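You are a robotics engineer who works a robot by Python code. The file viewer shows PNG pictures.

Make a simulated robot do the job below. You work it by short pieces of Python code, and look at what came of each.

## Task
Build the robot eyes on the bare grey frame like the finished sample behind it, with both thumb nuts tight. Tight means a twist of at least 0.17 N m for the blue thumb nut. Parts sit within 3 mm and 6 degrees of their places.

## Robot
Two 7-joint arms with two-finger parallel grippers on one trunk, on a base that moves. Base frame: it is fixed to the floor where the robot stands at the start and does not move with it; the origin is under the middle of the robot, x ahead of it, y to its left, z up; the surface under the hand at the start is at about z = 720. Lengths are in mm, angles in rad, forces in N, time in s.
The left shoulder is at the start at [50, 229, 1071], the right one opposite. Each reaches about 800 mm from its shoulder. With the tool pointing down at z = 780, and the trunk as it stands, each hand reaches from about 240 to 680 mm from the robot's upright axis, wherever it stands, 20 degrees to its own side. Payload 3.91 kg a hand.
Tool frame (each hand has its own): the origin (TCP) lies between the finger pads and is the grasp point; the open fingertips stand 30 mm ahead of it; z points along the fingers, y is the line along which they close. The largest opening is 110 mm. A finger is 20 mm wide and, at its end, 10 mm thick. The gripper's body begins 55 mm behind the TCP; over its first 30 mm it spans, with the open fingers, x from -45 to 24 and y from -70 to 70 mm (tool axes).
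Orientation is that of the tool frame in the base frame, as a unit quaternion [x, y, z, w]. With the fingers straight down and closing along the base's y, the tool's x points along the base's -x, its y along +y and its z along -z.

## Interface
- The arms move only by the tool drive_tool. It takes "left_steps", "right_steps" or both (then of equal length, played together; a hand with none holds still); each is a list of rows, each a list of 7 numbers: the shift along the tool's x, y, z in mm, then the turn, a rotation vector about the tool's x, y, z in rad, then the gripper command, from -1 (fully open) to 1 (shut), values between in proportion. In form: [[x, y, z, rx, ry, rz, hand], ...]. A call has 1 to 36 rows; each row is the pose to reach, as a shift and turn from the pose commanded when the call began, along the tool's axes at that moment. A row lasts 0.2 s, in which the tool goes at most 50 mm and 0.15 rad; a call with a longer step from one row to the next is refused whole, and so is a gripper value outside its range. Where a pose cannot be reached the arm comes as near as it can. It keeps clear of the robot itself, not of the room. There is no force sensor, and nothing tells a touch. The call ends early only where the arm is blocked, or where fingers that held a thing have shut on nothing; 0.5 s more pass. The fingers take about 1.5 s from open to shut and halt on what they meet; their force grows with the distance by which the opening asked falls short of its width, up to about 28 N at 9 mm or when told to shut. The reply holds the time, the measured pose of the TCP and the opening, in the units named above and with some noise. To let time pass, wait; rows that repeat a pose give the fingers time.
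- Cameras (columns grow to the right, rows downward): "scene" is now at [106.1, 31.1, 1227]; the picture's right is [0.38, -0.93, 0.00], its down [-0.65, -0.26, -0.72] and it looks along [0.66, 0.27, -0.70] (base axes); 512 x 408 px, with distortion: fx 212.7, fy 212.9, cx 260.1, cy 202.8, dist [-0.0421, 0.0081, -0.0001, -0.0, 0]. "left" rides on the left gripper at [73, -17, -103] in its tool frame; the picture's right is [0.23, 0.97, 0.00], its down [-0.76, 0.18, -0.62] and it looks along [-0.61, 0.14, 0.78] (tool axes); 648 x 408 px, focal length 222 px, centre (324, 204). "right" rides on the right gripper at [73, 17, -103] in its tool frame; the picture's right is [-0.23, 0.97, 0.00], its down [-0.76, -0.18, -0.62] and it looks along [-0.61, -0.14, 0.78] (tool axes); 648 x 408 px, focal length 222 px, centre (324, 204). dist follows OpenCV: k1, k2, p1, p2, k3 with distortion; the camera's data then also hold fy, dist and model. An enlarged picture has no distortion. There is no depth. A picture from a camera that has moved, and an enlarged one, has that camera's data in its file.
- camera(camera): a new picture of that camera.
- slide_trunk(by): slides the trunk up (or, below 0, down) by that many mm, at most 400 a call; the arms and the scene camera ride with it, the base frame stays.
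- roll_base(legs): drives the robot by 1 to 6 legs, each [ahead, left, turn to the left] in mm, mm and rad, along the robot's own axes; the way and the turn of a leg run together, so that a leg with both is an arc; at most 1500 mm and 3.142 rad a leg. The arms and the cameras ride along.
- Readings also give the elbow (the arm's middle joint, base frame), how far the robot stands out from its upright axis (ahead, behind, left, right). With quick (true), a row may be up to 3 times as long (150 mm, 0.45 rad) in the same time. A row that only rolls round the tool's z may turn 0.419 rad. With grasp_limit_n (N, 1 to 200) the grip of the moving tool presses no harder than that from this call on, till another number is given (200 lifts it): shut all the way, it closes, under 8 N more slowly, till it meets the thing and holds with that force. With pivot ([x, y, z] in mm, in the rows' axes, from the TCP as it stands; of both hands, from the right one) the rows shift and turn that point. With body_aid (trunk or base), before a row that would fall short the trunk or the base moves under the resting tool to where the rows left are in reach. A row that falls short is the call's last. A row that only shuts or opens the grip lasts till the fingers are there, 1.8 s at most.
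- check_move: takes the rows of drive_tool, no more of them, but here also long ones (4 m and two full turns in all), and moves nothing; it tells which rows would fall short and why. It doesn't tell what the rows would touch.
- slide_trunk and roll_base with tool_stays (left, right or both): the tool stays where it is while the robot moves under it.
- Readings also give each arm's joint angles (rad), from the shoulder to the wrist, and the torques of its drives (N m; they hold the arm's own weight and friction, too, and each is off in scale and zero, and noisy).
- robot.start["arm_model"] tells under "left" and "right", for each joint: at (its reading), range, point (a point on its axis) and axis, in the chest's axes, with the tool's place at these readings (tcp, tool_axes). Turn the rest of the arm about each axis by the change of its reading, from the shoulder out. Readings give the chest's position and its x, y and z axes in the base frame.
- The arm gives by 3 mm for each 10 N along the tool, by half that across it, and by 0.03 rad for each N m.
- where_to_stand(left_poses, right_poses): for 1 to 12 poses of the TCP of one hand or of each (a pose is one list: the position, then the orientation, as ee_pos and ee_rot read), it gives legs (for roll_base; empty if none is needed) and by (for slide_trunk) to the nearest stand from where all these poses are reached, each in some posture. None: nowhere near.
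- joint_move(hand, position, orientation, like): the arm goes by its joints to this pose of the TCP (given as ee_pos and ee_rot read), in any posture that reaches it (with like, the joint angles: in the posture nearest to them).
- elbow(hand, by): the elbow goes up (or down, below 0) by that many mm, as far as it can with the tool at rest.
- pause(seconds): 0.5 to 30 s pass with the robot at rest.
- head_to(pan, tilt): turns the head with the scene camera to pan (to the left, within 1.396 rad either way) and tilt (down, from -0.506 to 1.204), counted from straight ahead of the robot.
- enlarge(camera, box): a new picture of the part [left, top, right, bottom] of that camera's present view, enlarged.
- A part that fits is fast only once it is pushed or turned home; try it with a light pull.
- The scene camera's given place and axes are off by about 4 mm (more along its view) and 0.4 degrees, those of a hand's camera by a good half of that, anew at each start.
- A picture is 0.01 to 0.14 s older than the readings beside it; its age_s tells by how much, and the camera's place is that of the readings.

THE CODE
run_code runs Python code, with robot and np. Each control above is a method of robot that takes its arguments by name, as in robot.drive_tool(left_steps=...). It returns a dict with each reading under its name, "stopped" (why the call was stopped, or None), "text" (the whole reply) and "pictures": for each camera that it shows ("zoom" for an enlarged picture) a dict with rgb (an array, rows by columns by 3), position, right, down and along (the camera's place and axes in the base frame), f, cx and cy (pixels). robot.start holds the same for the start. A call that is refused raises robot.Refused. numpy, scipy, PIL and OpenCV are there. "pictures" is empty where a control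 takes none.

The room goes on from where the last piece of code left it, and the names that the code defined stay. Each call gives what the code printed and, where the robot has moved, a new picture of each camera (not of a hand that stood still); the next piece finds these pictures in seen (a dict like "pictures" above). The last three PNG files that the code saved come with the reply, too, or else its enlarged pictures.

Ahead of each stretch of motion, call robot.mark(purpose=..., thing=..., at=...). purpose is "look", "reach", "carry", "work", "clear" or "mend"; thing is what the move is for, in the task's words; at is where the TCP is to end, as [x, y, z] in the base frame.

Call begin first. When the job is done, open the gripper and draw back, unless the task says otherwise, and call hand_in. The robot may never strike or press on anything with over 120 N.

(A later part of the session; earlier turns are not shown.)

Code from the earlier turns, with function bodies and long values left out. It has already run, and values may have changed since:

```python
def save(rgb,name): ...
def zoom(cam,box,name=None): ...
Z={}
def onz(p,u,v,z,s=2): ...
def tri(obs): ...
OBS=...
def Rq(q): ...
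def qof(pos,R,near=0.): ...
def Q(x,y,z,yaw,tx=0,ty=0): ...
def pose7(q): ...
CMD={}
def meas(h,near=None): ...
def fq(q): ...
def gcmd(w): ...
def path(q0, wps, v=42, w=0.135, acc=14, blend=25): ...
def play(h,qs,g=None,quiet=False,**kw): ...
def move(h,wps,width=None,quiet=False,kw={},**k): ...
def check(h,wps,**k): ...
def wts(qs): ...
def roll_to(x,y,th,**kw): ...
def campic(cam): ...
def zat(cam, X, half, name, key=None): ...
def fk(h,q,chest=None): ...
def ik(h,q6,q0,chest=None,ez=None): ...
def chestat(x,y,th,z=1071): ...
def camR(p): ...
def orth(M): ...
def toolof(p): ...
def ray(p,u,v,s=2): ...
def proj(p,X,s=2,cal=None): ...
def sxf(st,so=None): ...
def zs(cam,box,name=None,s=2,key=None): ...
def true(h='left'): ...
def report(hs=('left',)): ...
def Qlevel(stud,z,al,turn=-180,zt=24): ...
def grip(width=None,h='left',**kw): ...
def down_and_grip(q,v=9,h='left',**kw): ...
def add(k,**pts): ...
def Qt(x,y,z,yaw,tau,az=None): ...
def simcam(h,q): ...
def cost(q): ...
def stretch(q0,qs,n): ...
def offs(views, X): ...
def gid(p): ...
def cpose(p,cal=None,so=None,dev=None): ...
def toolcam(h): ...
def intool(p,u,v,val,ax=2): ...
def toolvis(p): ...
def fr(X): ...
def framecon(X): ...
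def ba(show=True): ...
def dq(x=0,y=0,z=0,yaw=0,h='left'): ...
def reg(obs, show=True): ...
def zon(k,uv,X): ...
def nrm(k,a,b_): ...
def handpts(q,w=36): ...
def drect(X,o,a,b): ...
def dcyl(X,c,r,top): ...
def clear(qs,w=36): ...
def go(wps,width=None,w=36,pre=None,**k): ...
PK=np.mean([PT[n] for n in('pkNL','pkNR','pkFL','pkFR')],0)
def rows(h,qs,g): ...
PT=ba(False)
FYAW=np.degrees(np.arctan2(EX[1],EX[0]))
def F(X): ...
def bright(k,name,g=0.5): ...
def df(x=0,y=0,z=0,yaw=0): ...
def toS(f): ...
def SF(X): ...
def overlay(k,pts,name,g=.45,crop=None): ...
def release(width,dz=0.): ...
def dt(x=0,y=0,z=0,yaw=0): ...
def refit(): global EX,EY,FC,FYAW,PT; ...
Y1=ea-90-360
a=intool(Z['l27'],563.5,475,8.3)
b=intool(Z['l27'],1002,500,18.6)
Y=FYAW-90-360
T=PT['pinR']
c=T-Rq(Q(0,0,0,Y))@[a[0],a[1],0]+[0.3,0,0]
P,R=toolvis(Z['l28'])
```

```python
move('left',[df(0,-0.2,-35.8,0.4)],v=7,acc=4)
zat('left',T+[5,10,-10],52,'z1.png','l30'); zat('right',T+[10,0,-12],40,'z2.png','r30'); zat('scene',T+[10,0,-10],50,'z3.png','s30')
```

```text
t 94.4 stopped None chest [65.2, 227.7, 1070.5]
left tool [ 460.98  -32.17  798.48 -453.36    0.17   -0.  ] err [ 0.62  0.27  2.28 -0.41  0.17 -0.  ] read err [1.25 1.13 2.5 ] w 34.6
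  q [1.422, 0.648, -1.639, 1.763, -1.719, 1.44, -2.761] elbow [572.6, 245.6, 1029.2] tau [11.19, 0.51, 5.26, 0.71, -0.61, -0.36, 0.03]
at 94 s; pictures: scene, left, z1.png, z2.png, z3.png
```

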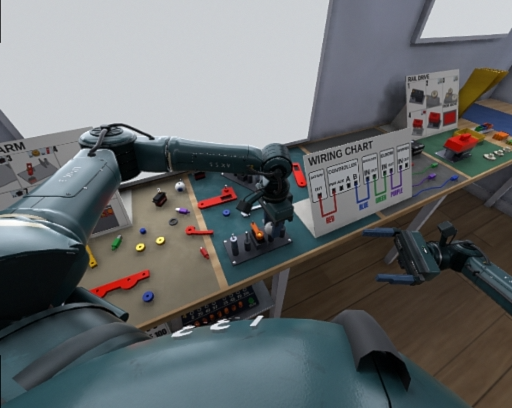

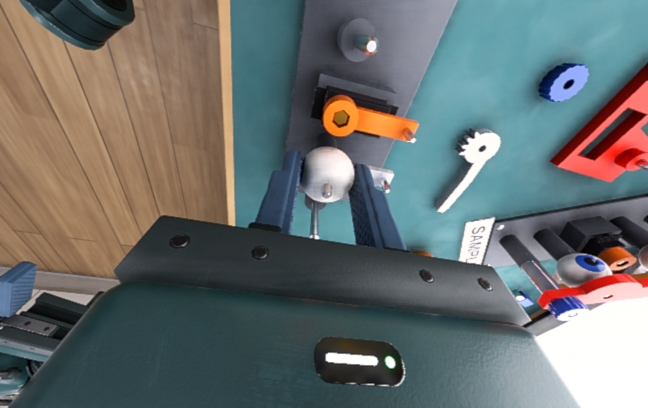

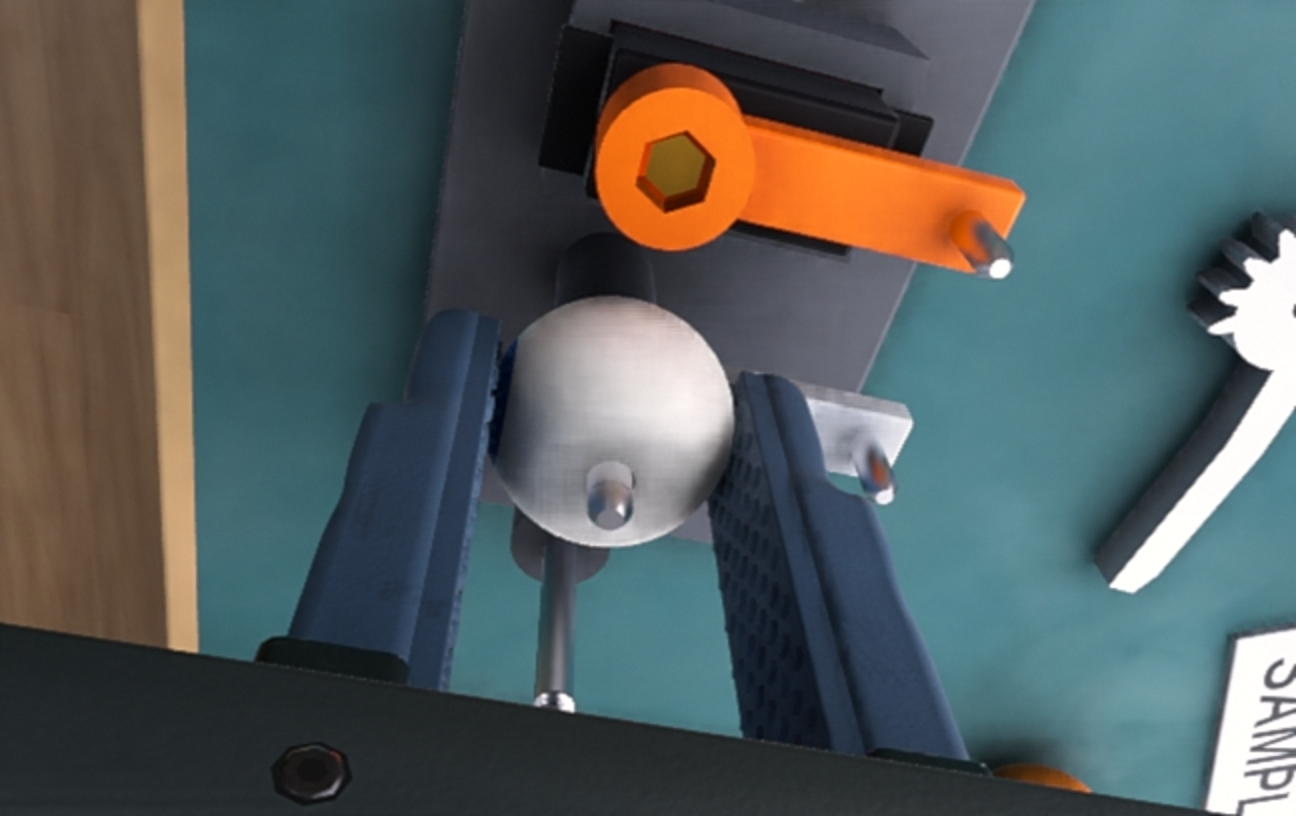

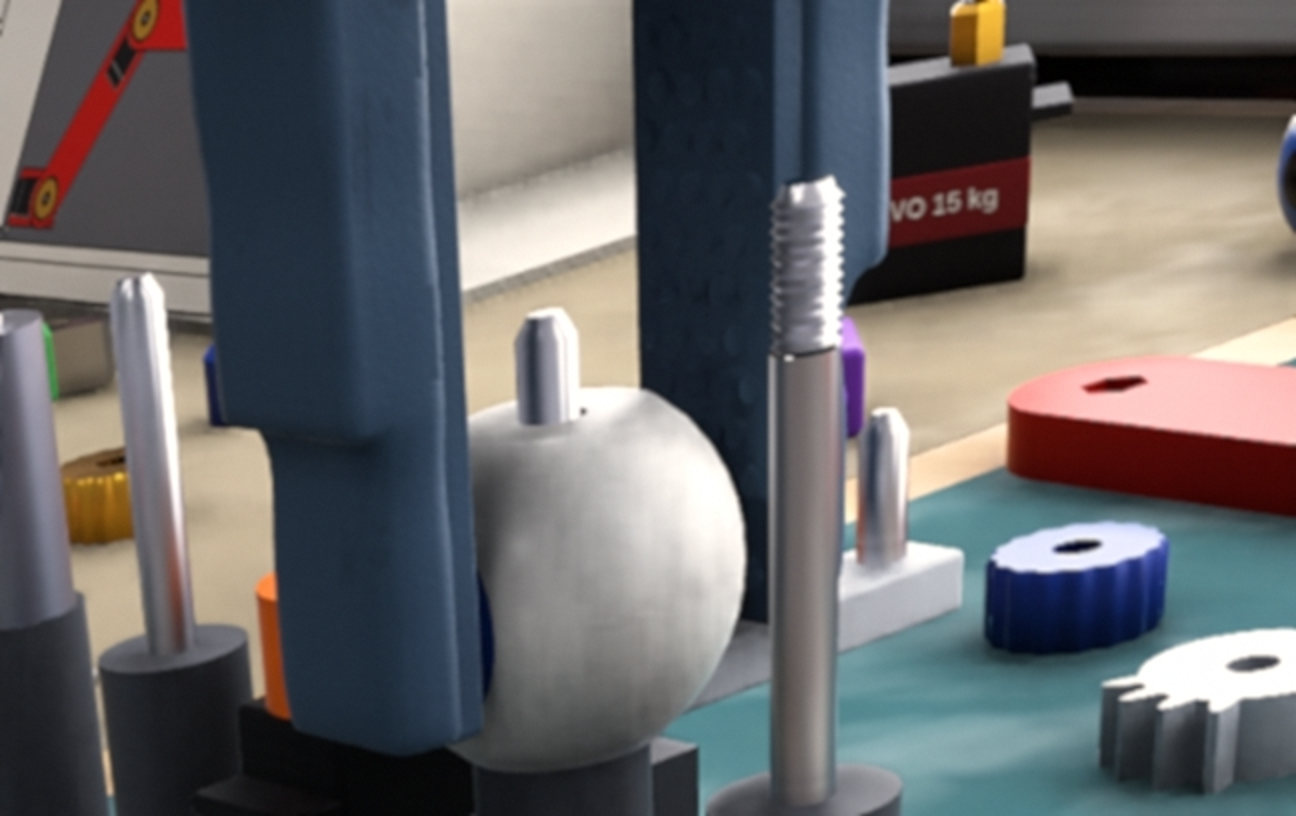

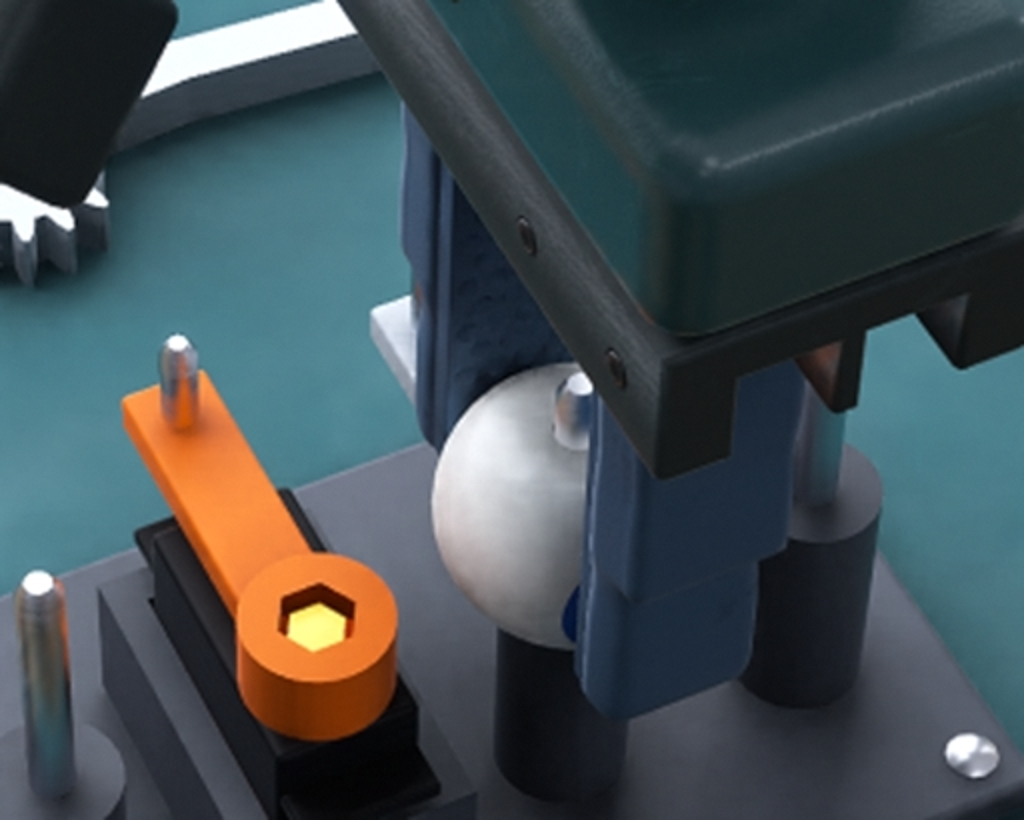

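```python
reg({'l30':dict(hub=(675.5,171),hpin=(1000,268),pinR=(610,516))}); reg({'r30':dict(studR=(807,180),pinR=(546,313),pinL=(136,276),nutR=(1078,546))})
print('lever pin',F(tri([('l30',884,495),('r30',886,411)])[0]),'horn pin',F(PT['hpin']))
print('bench back edge',onz(Z['l6_sample'],1000,200,719.5),onz(Z['l6_sample'],1063,815,719.5),onz(Z['l6_sample'],1040,10,719.5))
def line2(k1,a,b,k2,c,d):
    n1=nrm(k1,a,b);n2=nrm(k2,c,d); o1=ray(Z[k1],*a)[0];o2=ray(Z[k2],*c)[0]
    return [np.linalg.solve(np.array([n1,n2,[0,1,0]]),[n1@o1,n2@o2,y]) for y in(-100,143)]
print('window lower edge',line2('l6_sample',(1092,5),(1101,810),'s6_sample',(1020,142),(2,398)))
print('sill edge',line2('l6_sample',(1038,5),(1066,810),'s6_sample',(1020,188),(2,440)))
print(PT['eye2'],PT['eye2pin'])
```

```text
reg ['l30'] [-0.45  0.24  0.66 -0.05  0.42  0.44] res [-0.3 -0.5 -0.6 -0.8  0.8  1.3]
reg ['r30'] [ 0.87 -0.83  0.68 -0.04  0.19  0.5 ] res [ 0.5 -0.5  0.3  0.  -0.3  0.3 -0.6  0.1]
lever pin [ 42.22 -36.49 781.11] horn pin [ 42.1   -0.09 781.33]
bench back edge [887.61 -98.48 719.5 ] [ 878.44 -382.3   719.5 ] [899.75 -52.18 719.5 ]
window lower edge [array([ 888.51, -100.  ,  746.69]), array([905.12, 143.  , 743.26])]
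sill edge [array([ 895.2, -100. ,  721.6]), array([909.43, 143.  , 722.42])]
[811.64 143.96 749.52] [851.78 133.42 739.72]
at 94 s; pictures: none, as the robot has not moved
```

```python
e2=PT['eye2']; ea=np.degrees(np.arctan2(*(PT['eye2pin']-e2)[1::-1])); Y2=ea+90-360; print(Y2)
W=[dq(0,0,62,0.5),Q(e2[0]-40,e2[1]-12,850,Y2-8),Q(e2[0],e2[1],825,Y2),Q(e2[0],e2[1],790,Y2)]; kk=dict(v=[16,42,25,10],acc=9,blend=18)
qs=path(CMD['left'],W+[Q(e2[0],e2[1],756,Y2)],v=[16,42,25,20,20]); t=robot.check_move(left_steps=rows('left',qs,0))['text']; print(t); assert 'short' not in t
robot.mark(purpose='clear',thing='eye',at=[460,-32,858]); play('left',[dq(0,0,0.3,0.5)]*2,[1.,gcmd(46)],quiet=True)
robot.mark(purpose='reach',thing='eye',at=[float(e2[0]),float(e2[1]),758])
go(W,w=46,**kk)
zat('left',e2+[8,0,-10],42,'z1.png','l31'); zat('scene',e2+[10,0,10],60,'z2.png','s31e'); zat('scene',PK+[5,-10,15],60,'z3.png','s31')
```

```text
-284.7132671044603
every row is in reach
clear: poster 123 chart 79 studs 21 jig 359 sample 109 minz 760
31 every row is in reach
t 101.6 stopped None chest [65.6, 226.8, 1069.2]
left tool [ 812.71  143.69  789.88 -284.61   -0.09    0.2 ] err [ 1.06 -0.28 -0.12  0.11 -0.09  0.2 ] read err [ 1.36 -0.26 -0.7 ] w 45.9
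  q [1.381, 0.923, -1.548, 0.791, -1.56, 1.401, -1.08] elbow [584.5, 331.2, 1032.3] tau [12.47, 2.93, 4.22, 0.96, -0.03, -0.11, 0.17]
at 102 s; pictures: scene, left, z1.png, z2.png, z3.png
```

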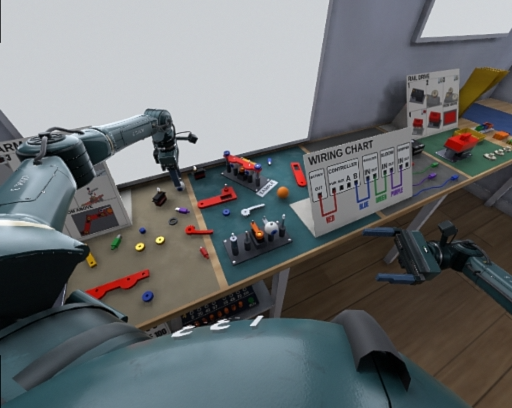

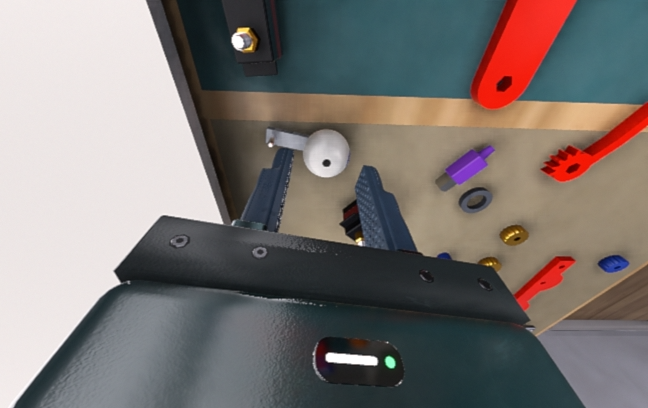

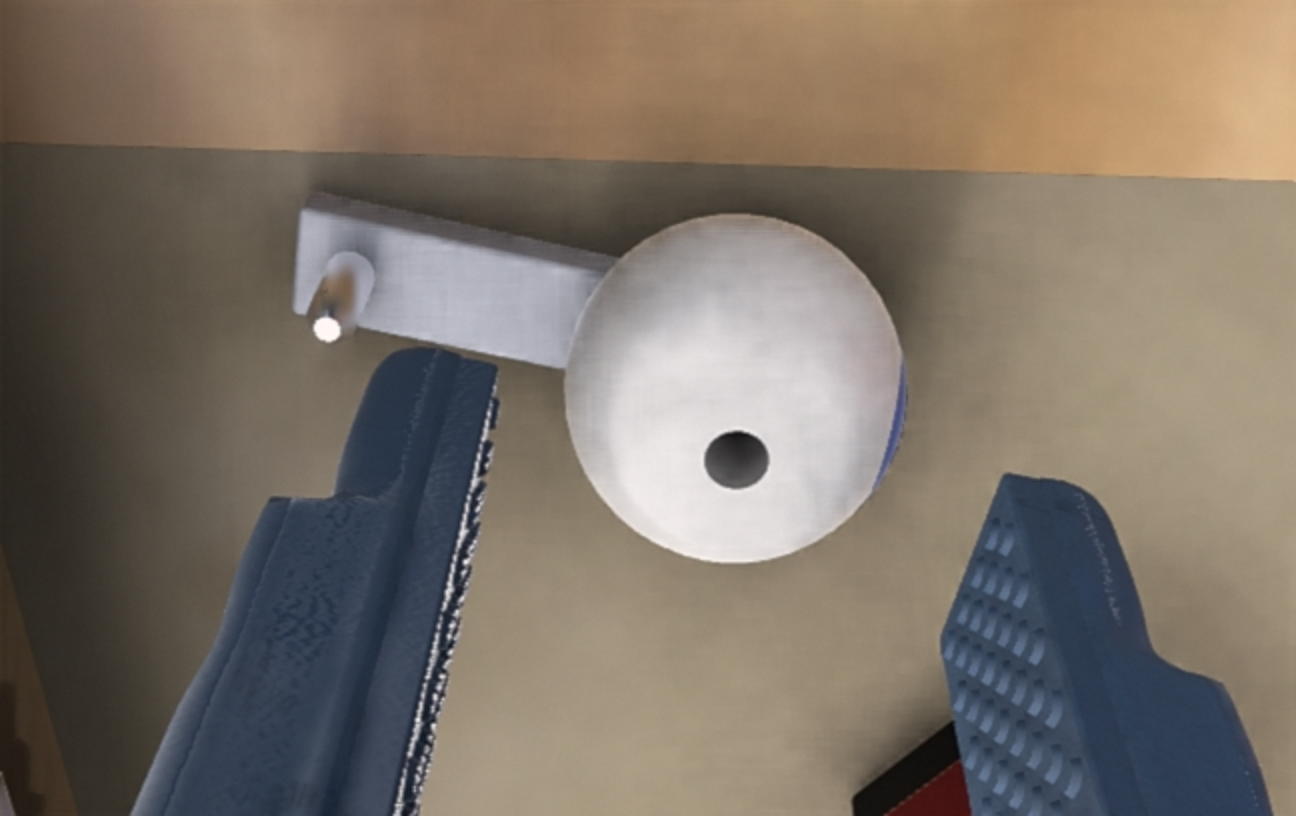

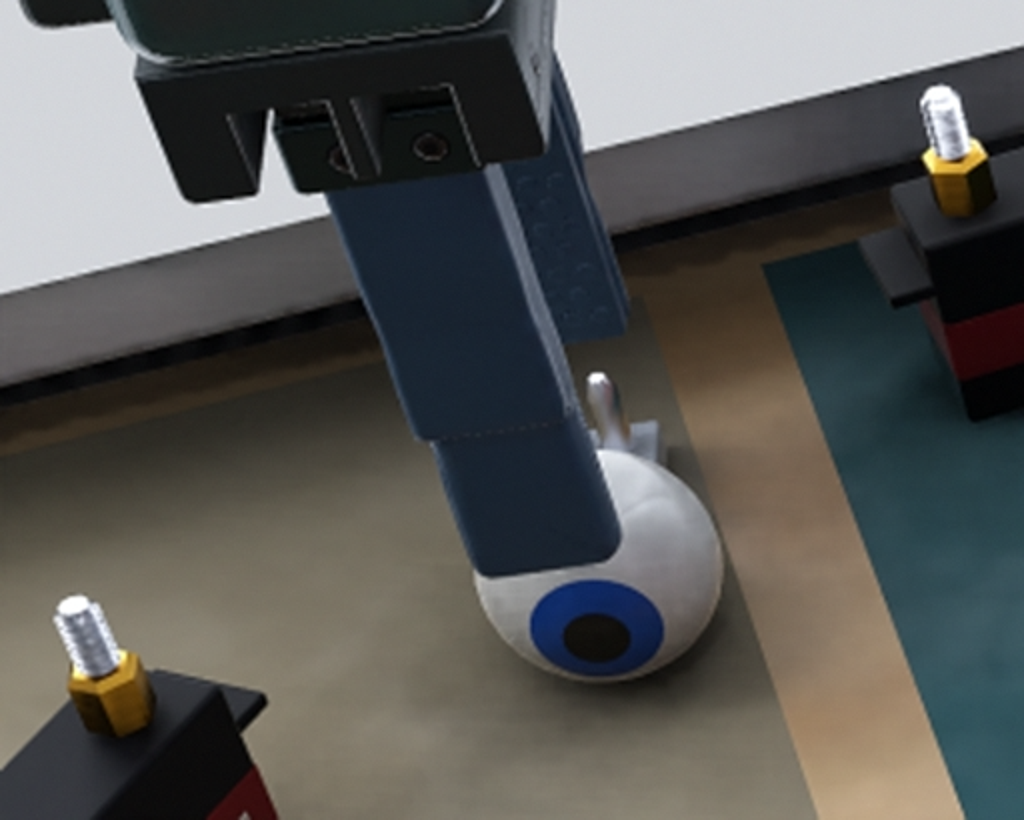

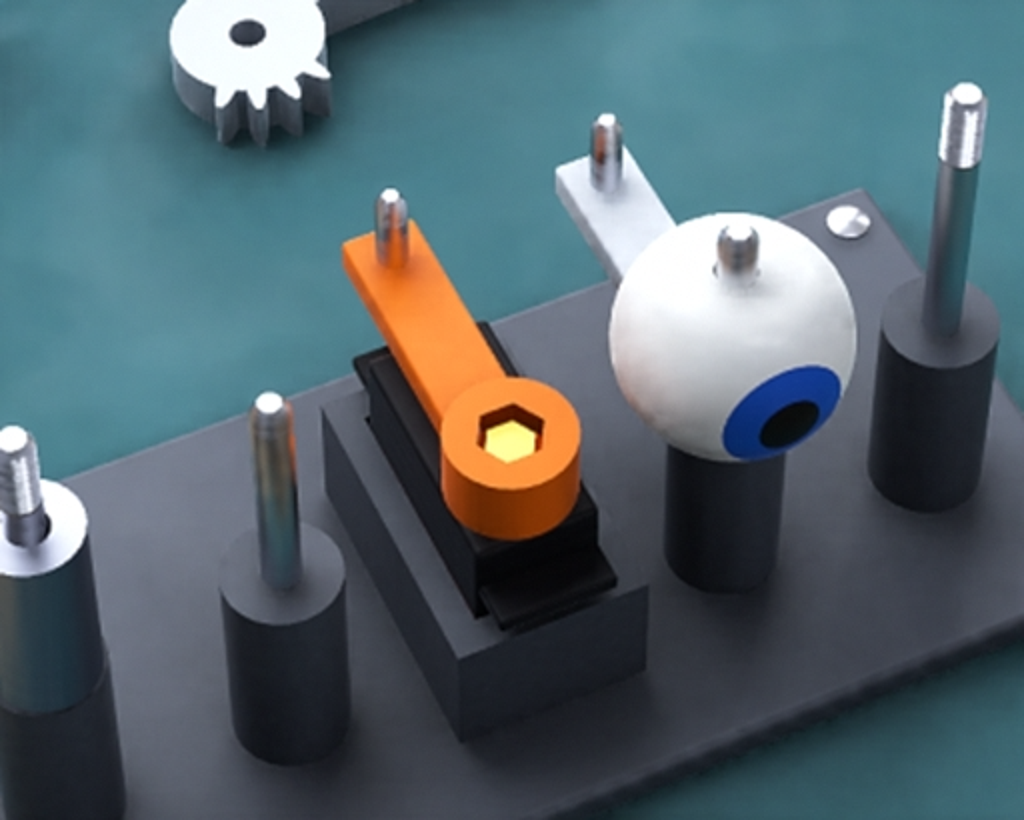

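```python
reg({'s31':dict(studR=(966,94),pinL=(269,403),pinR=(738,234),hub=(511,432),wgear=(248,33))})
print('lever pins',F(onz(Z['s31'],607,121,781.1)),F(onz(Z['s31'],390,195,781.2)))
p=Z['l31']; a=intool(p,736.5,460,40.7); b=intool(p,326.5,328.5,51); print(a,b,np.linalg.norm((a-b)[:2]),'dia',np.linalg.norm(intool(p,565,388,55.7)-intool(p,908,388,55.7)))
assert np.hypot(a[0],a[1])<3
robot.mark(purpose='reach',thing='eye',at=[float(e2[0]),float(e2[1]),758])
down_and_grip(dt(a[0]*.6,a[1]*.6,-32.5))
zat('left',e2+[8,0,-10],36,'z1.png','l32')
```

```text
reg ['s31'] [-0.08  0.21  0.24  0.14  0.07  0.23] res [ 0.3  0.3  0.1 -0.1  0.5 -1.9 -0.6  1.4 -0.5  0.4]
lever pins [ 42.12 -36.01 781.1 ] [ 42.45  -0.13 781.2 ]
[-0.41  0.52 40.7 ] [ -0.67 -41.75  51.  ] 42.27882856858839 dia 36.52351774665284
t 103.8 stopped None chest [65.6, 226.9, 1069.2]
left tool [ 811.27  142.64  757.95 -284.75   -0.11    0.15] err [-0.13 -1.64  0.45 -0.03 -0.11  0.15] read err [ 0.8  -0.58  0.3 ] w 34.6
  q [1.316, 0.89, -1.545, 0.737, -1.55, 1.339, -1.105] elbow [580.7, 319.9, 1014.9] tau [12.47, 3.3, 3.91, 0.48, -0.01, -0.08, 0.06]
at 104 s; pictures: scene, left, z1.png
```

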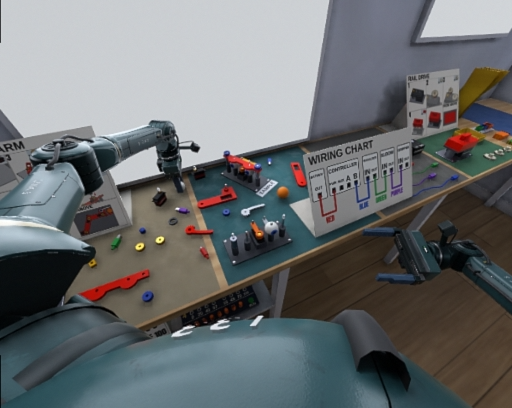

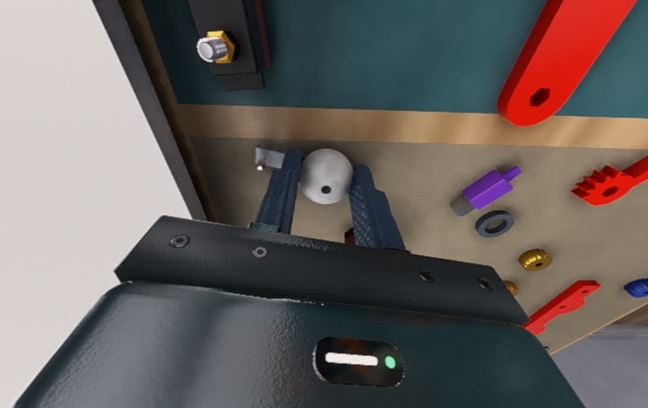

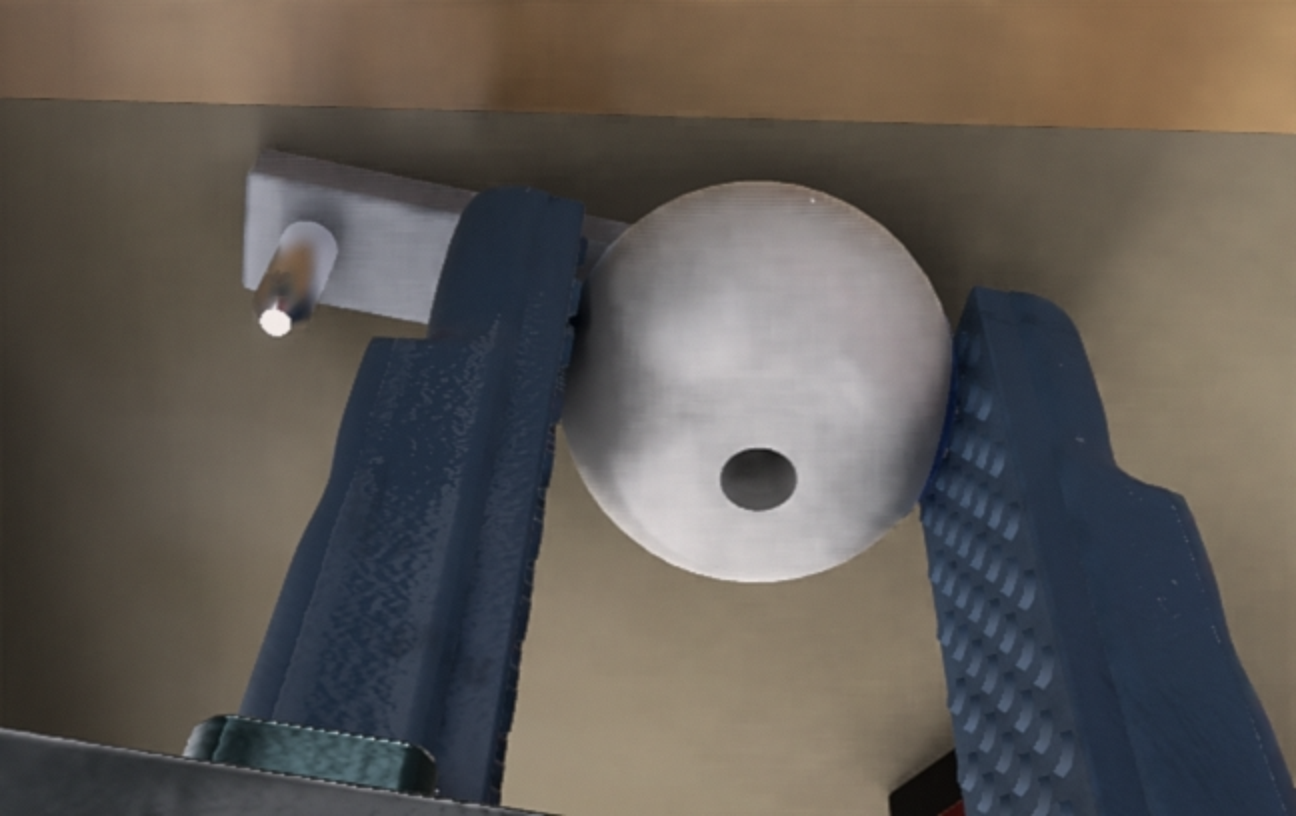

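```python
a=intool(Z['l32'],758.5,479.5,8.0); b=intool(Z['l32'],275,321.5,18.2); la=np.degrees(np.arctan2(b[0]-a[0],a[1]-b[1])); print(a,b,la)
Y=FYAW+90-360; v_=Rq(Q(0,0,0,Y))@(b-a); Y-=np.degrees(np.arctan2(v_[1],v_[0]))-FYAW; print(Y)
T=PT['pinL']; c=T-Rq(Q(0,0,0,Y))@[a[0],a[1],0]+[0,-0.4,0]
robot.mark(purpose='carry',thing='eye',at=[float(c[0]),float(c[1]),799])
go([dq(0,0,72),Q(c[0]+70,c[1]+10,866,Y),Q(c[0],c[1],864,Y),Q(c[0],c[1],842,Y)],v=[18,42,22,6],w=36,acc=9,blend=18)
zat('left',T+[5,-10,5],56,'z1.png','l33'); zat('right',T+[10,-10,8],45,'z2.png','r33'); zat('scene',T+[10,0,10],55,'z3.png','s33')
```

```text
[-1.16 -0.01  8.  ] [ -1.37 -42.19  18.2 ] -0.28391973452636826
-273.6297966322705
clear: poster 123 chart 100 studs 20 jig 356 sample 95 minz 735
19 every row is in reach
t 108.1 stopped None chest [66.4, 226.4, 1071.7]
left tool [ 465.27   39.08  843.04 -273.78    0.01    0.17] err [ 0.79 -0.17  1.04 -0.15  0.01  0.17] read err [ 0.61 -0.25  1.7 ] w 34.6
  q [1.47, 0.883, -1.58, 2.04, -1.663, 1.522, 0.403] elbow [582.9, 313.1, 1047.8] tau [10.19, 0.62, 5.35, 0.93, -0.12, -0.17, 0.14]
at 108 s; pictures: scene, left, z1.png, z2.png, z3.png
```

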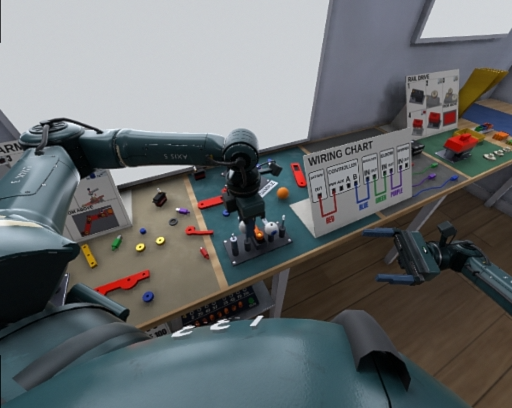

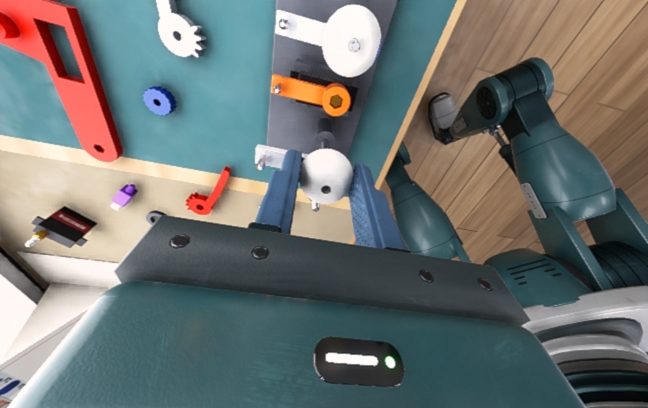

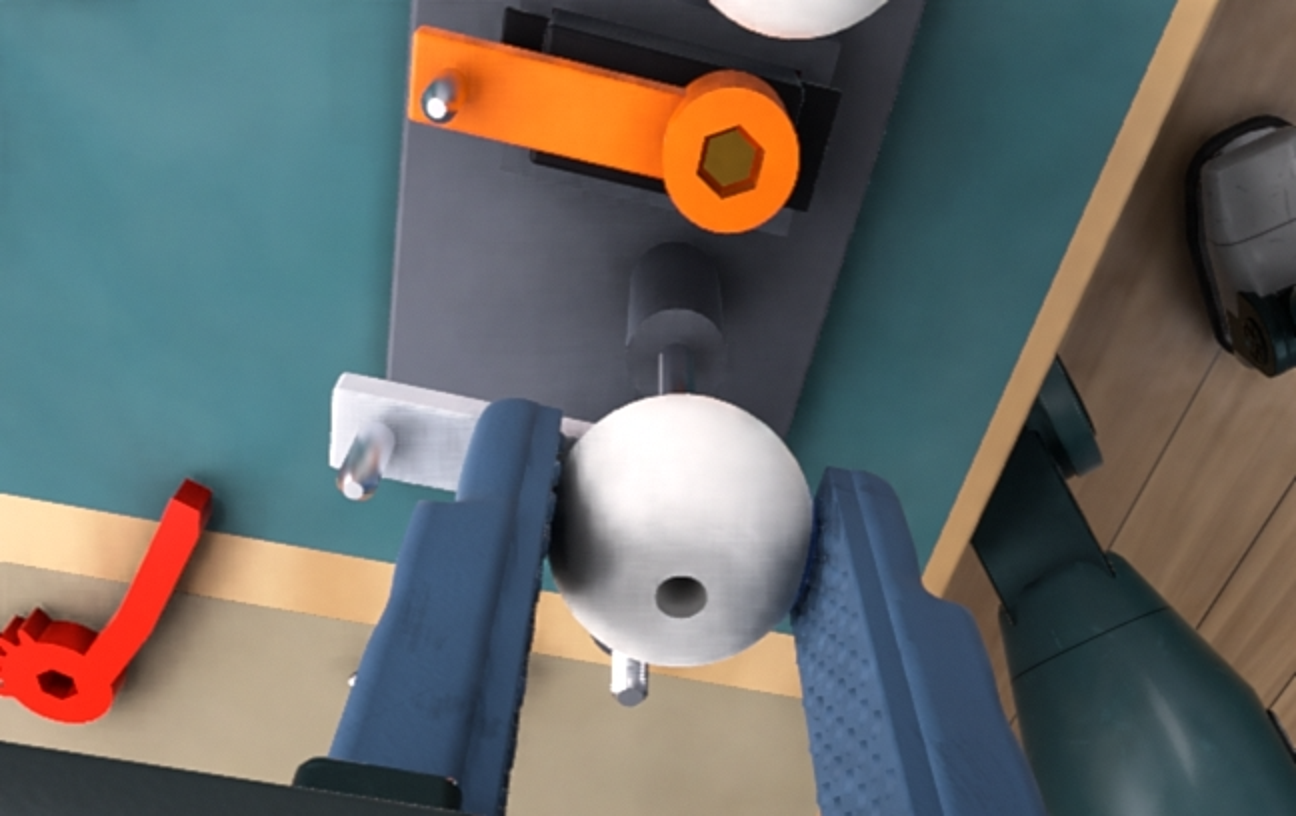

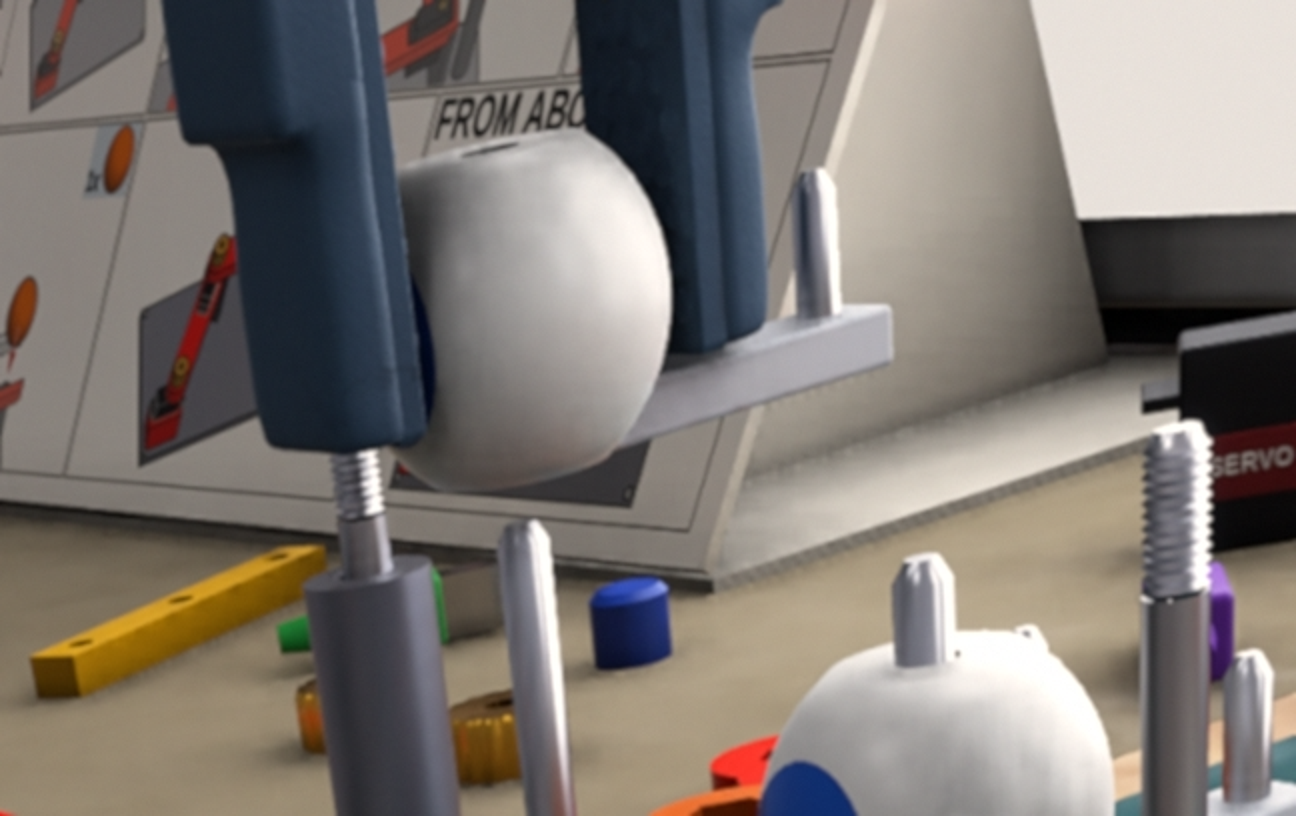

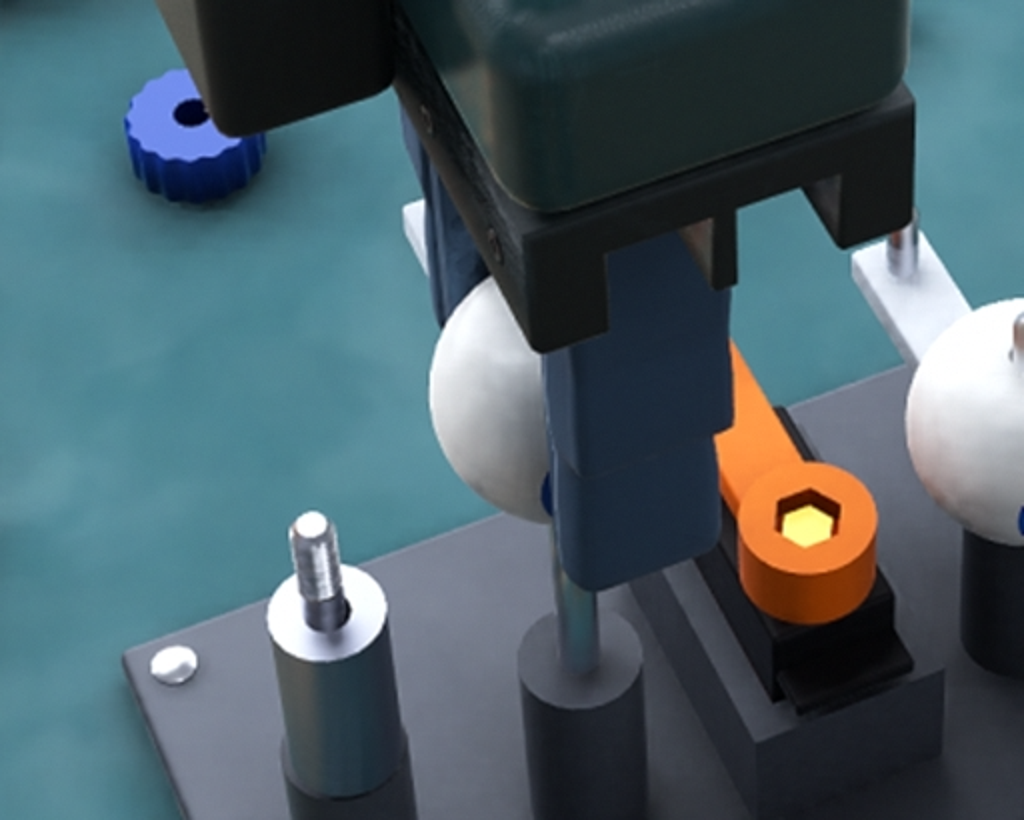

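```python
reg({'l33':dict(hub=(730.5,161),hpin=(435,108),studL=(629,696))}); reg({'r33':dict(studR=(1179,424),pinR=(923,557),pinL=(523,522))})
t,rr=tri([('l33',681.5,596.5),('r33',489,149)]); pp,r2=tri([('l33',353,490),('r33',814,170)]); print(F(t),rr,F(pp),r2)
P,R=toolvis(Z['l33']); print('tool-cmd',fq(qof(P,R,CMD['left'][3])-CMD['left']),R.T@(t-P))
o=F(t)-F(T); print('offset',o)
if np.hypot(o[0],o[1])<1.5 and rr.max()<.3:
    move('left',[df(-.6*o[0],-.6*o[1],-2.5),df(-.6*o[0],-.6*o[1],-(o[2]-29.6)-4)],v=[3,3],acc=3,blend=1)
    zat('left',T+[5,-10,5],56,'z1.png','l34'); zat('right',T+[10,-10,8],45,'z2.png','r34')
```

```text
reg ['l33'] [-0.61  0.12  0.28  0.12  0.17 -0.12] res [-0.3  0.4  0.3 -0.6  0.1  0.2]
reg ['r33'] [ 0.61 -0.4   0.38  0.49 -0.25 -0.39] res [-0.1  0.6  0.5 -0.5 -0.2 -0.2]
[  0.2   35.24 835.56] [0. 0.] [ 42.34  35.01 825.42] [0.18 0.18]
tool-cmd [ 0.17 -0.04  1.33 -0.16  0.01  0.18] [-0.86 -0.02  7.77]
offset [ 0.18 -0.74 35.43]
t 109.4 stopped None chest [66.3, 226.6, 1071.7]
left tool [ 464.98   39.67  832.83 -273.74    0.06    0.25] err [ 0.58 -0.03  0.66 -0.11  0.06  0.25] read err [2.7  1.1  0.63] w 34.6
  q [1.45, 0.881, -1.59, 2.033, -1.682, 1.506, 0.4] elbow [583.5, 319.3, 1042.3] tau [10.12, 1.69, 6.17, 0.51, -0.44, -0.46, 0.13]
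at 109 s; pictures: scene, left, z1.png, z2.png
```

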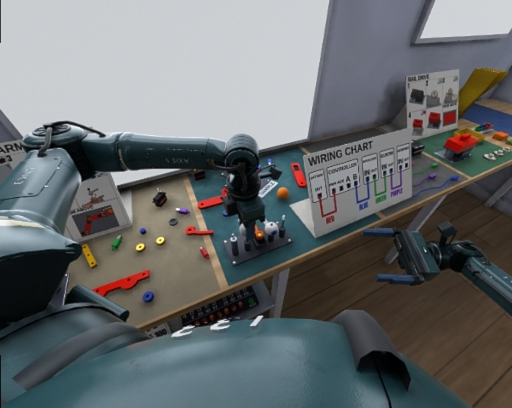

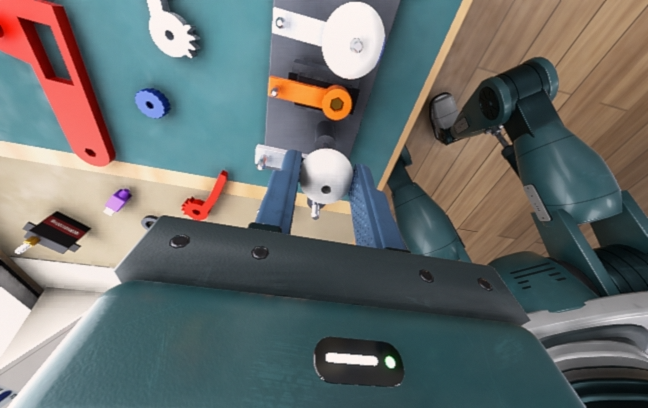

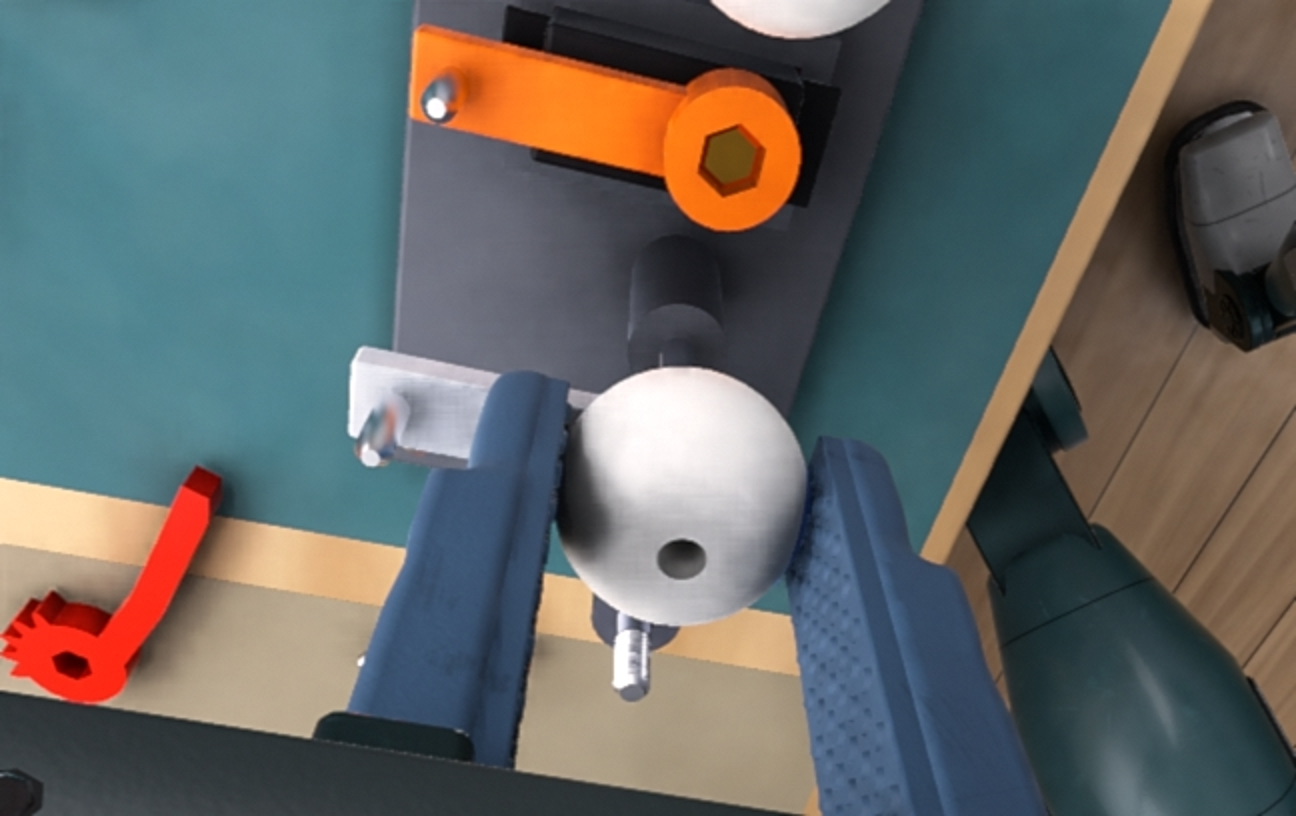

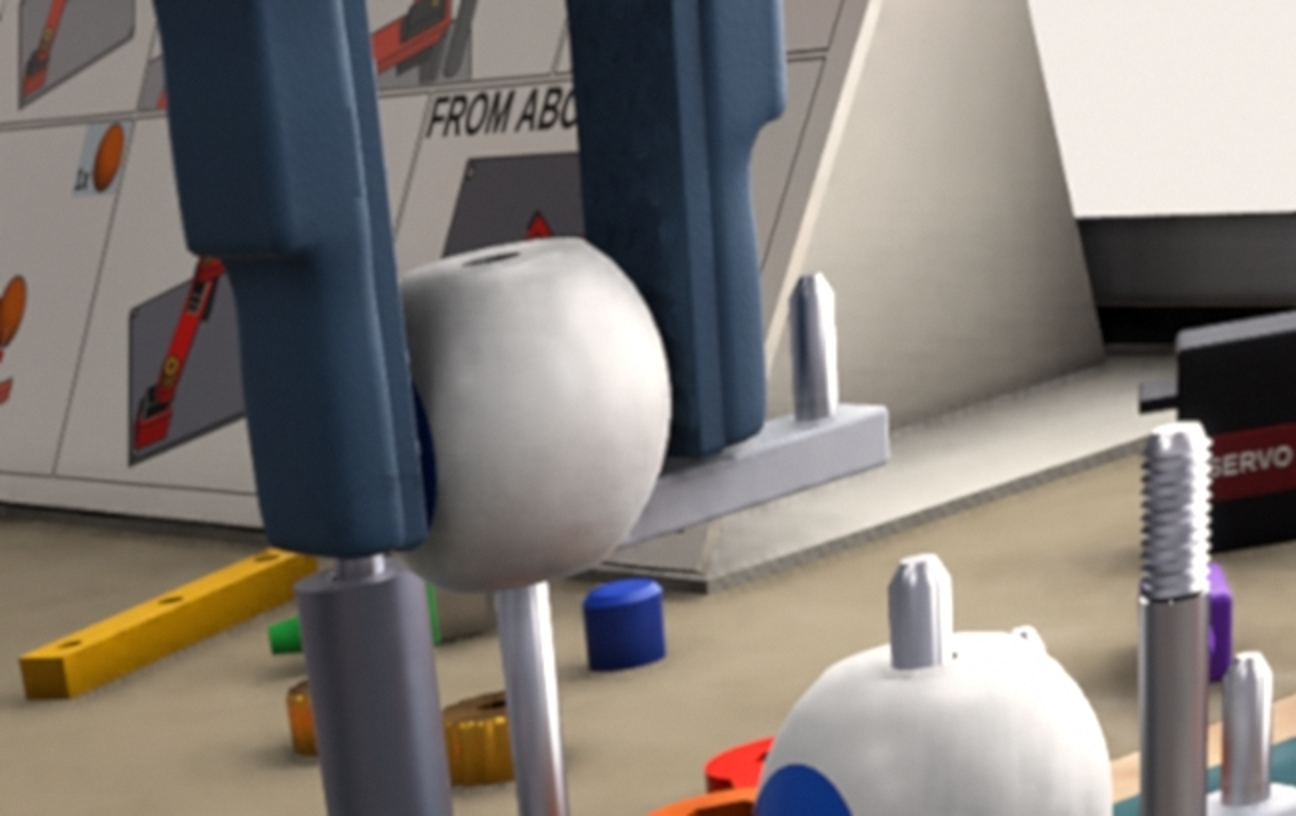

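```python
move('left',[df(0,0.1,-35.6,0.25)],v=7,acc=4)
zat('left',T+[5,-10,-10],56,'z1.png','l35'); zat('right',T+[10,-10,-10],45,'z2.png','r35')
```

```text
t 111.3 stopped None chest [66.1, 226.6, 1071.8]
left tool [ 463.72   39.43  799.35 -273.19   -0.06    0.11] err [-0.69 -0.37  2.77  0.19 -0.06  0.11] read err [ 1.09 -0.1   3.33] w 34.6
  q [1.384, 0.873, -1.625, 2.014, -1.763, 1.445, 0.408] elbow [582.1, 313.9, 1030.0] tau [8.11, 0.8, 4.7, 1.66, -0.17, -0.41, 0.18]
at 111 s; pictures: scene, left, z1.png, z2.png
```

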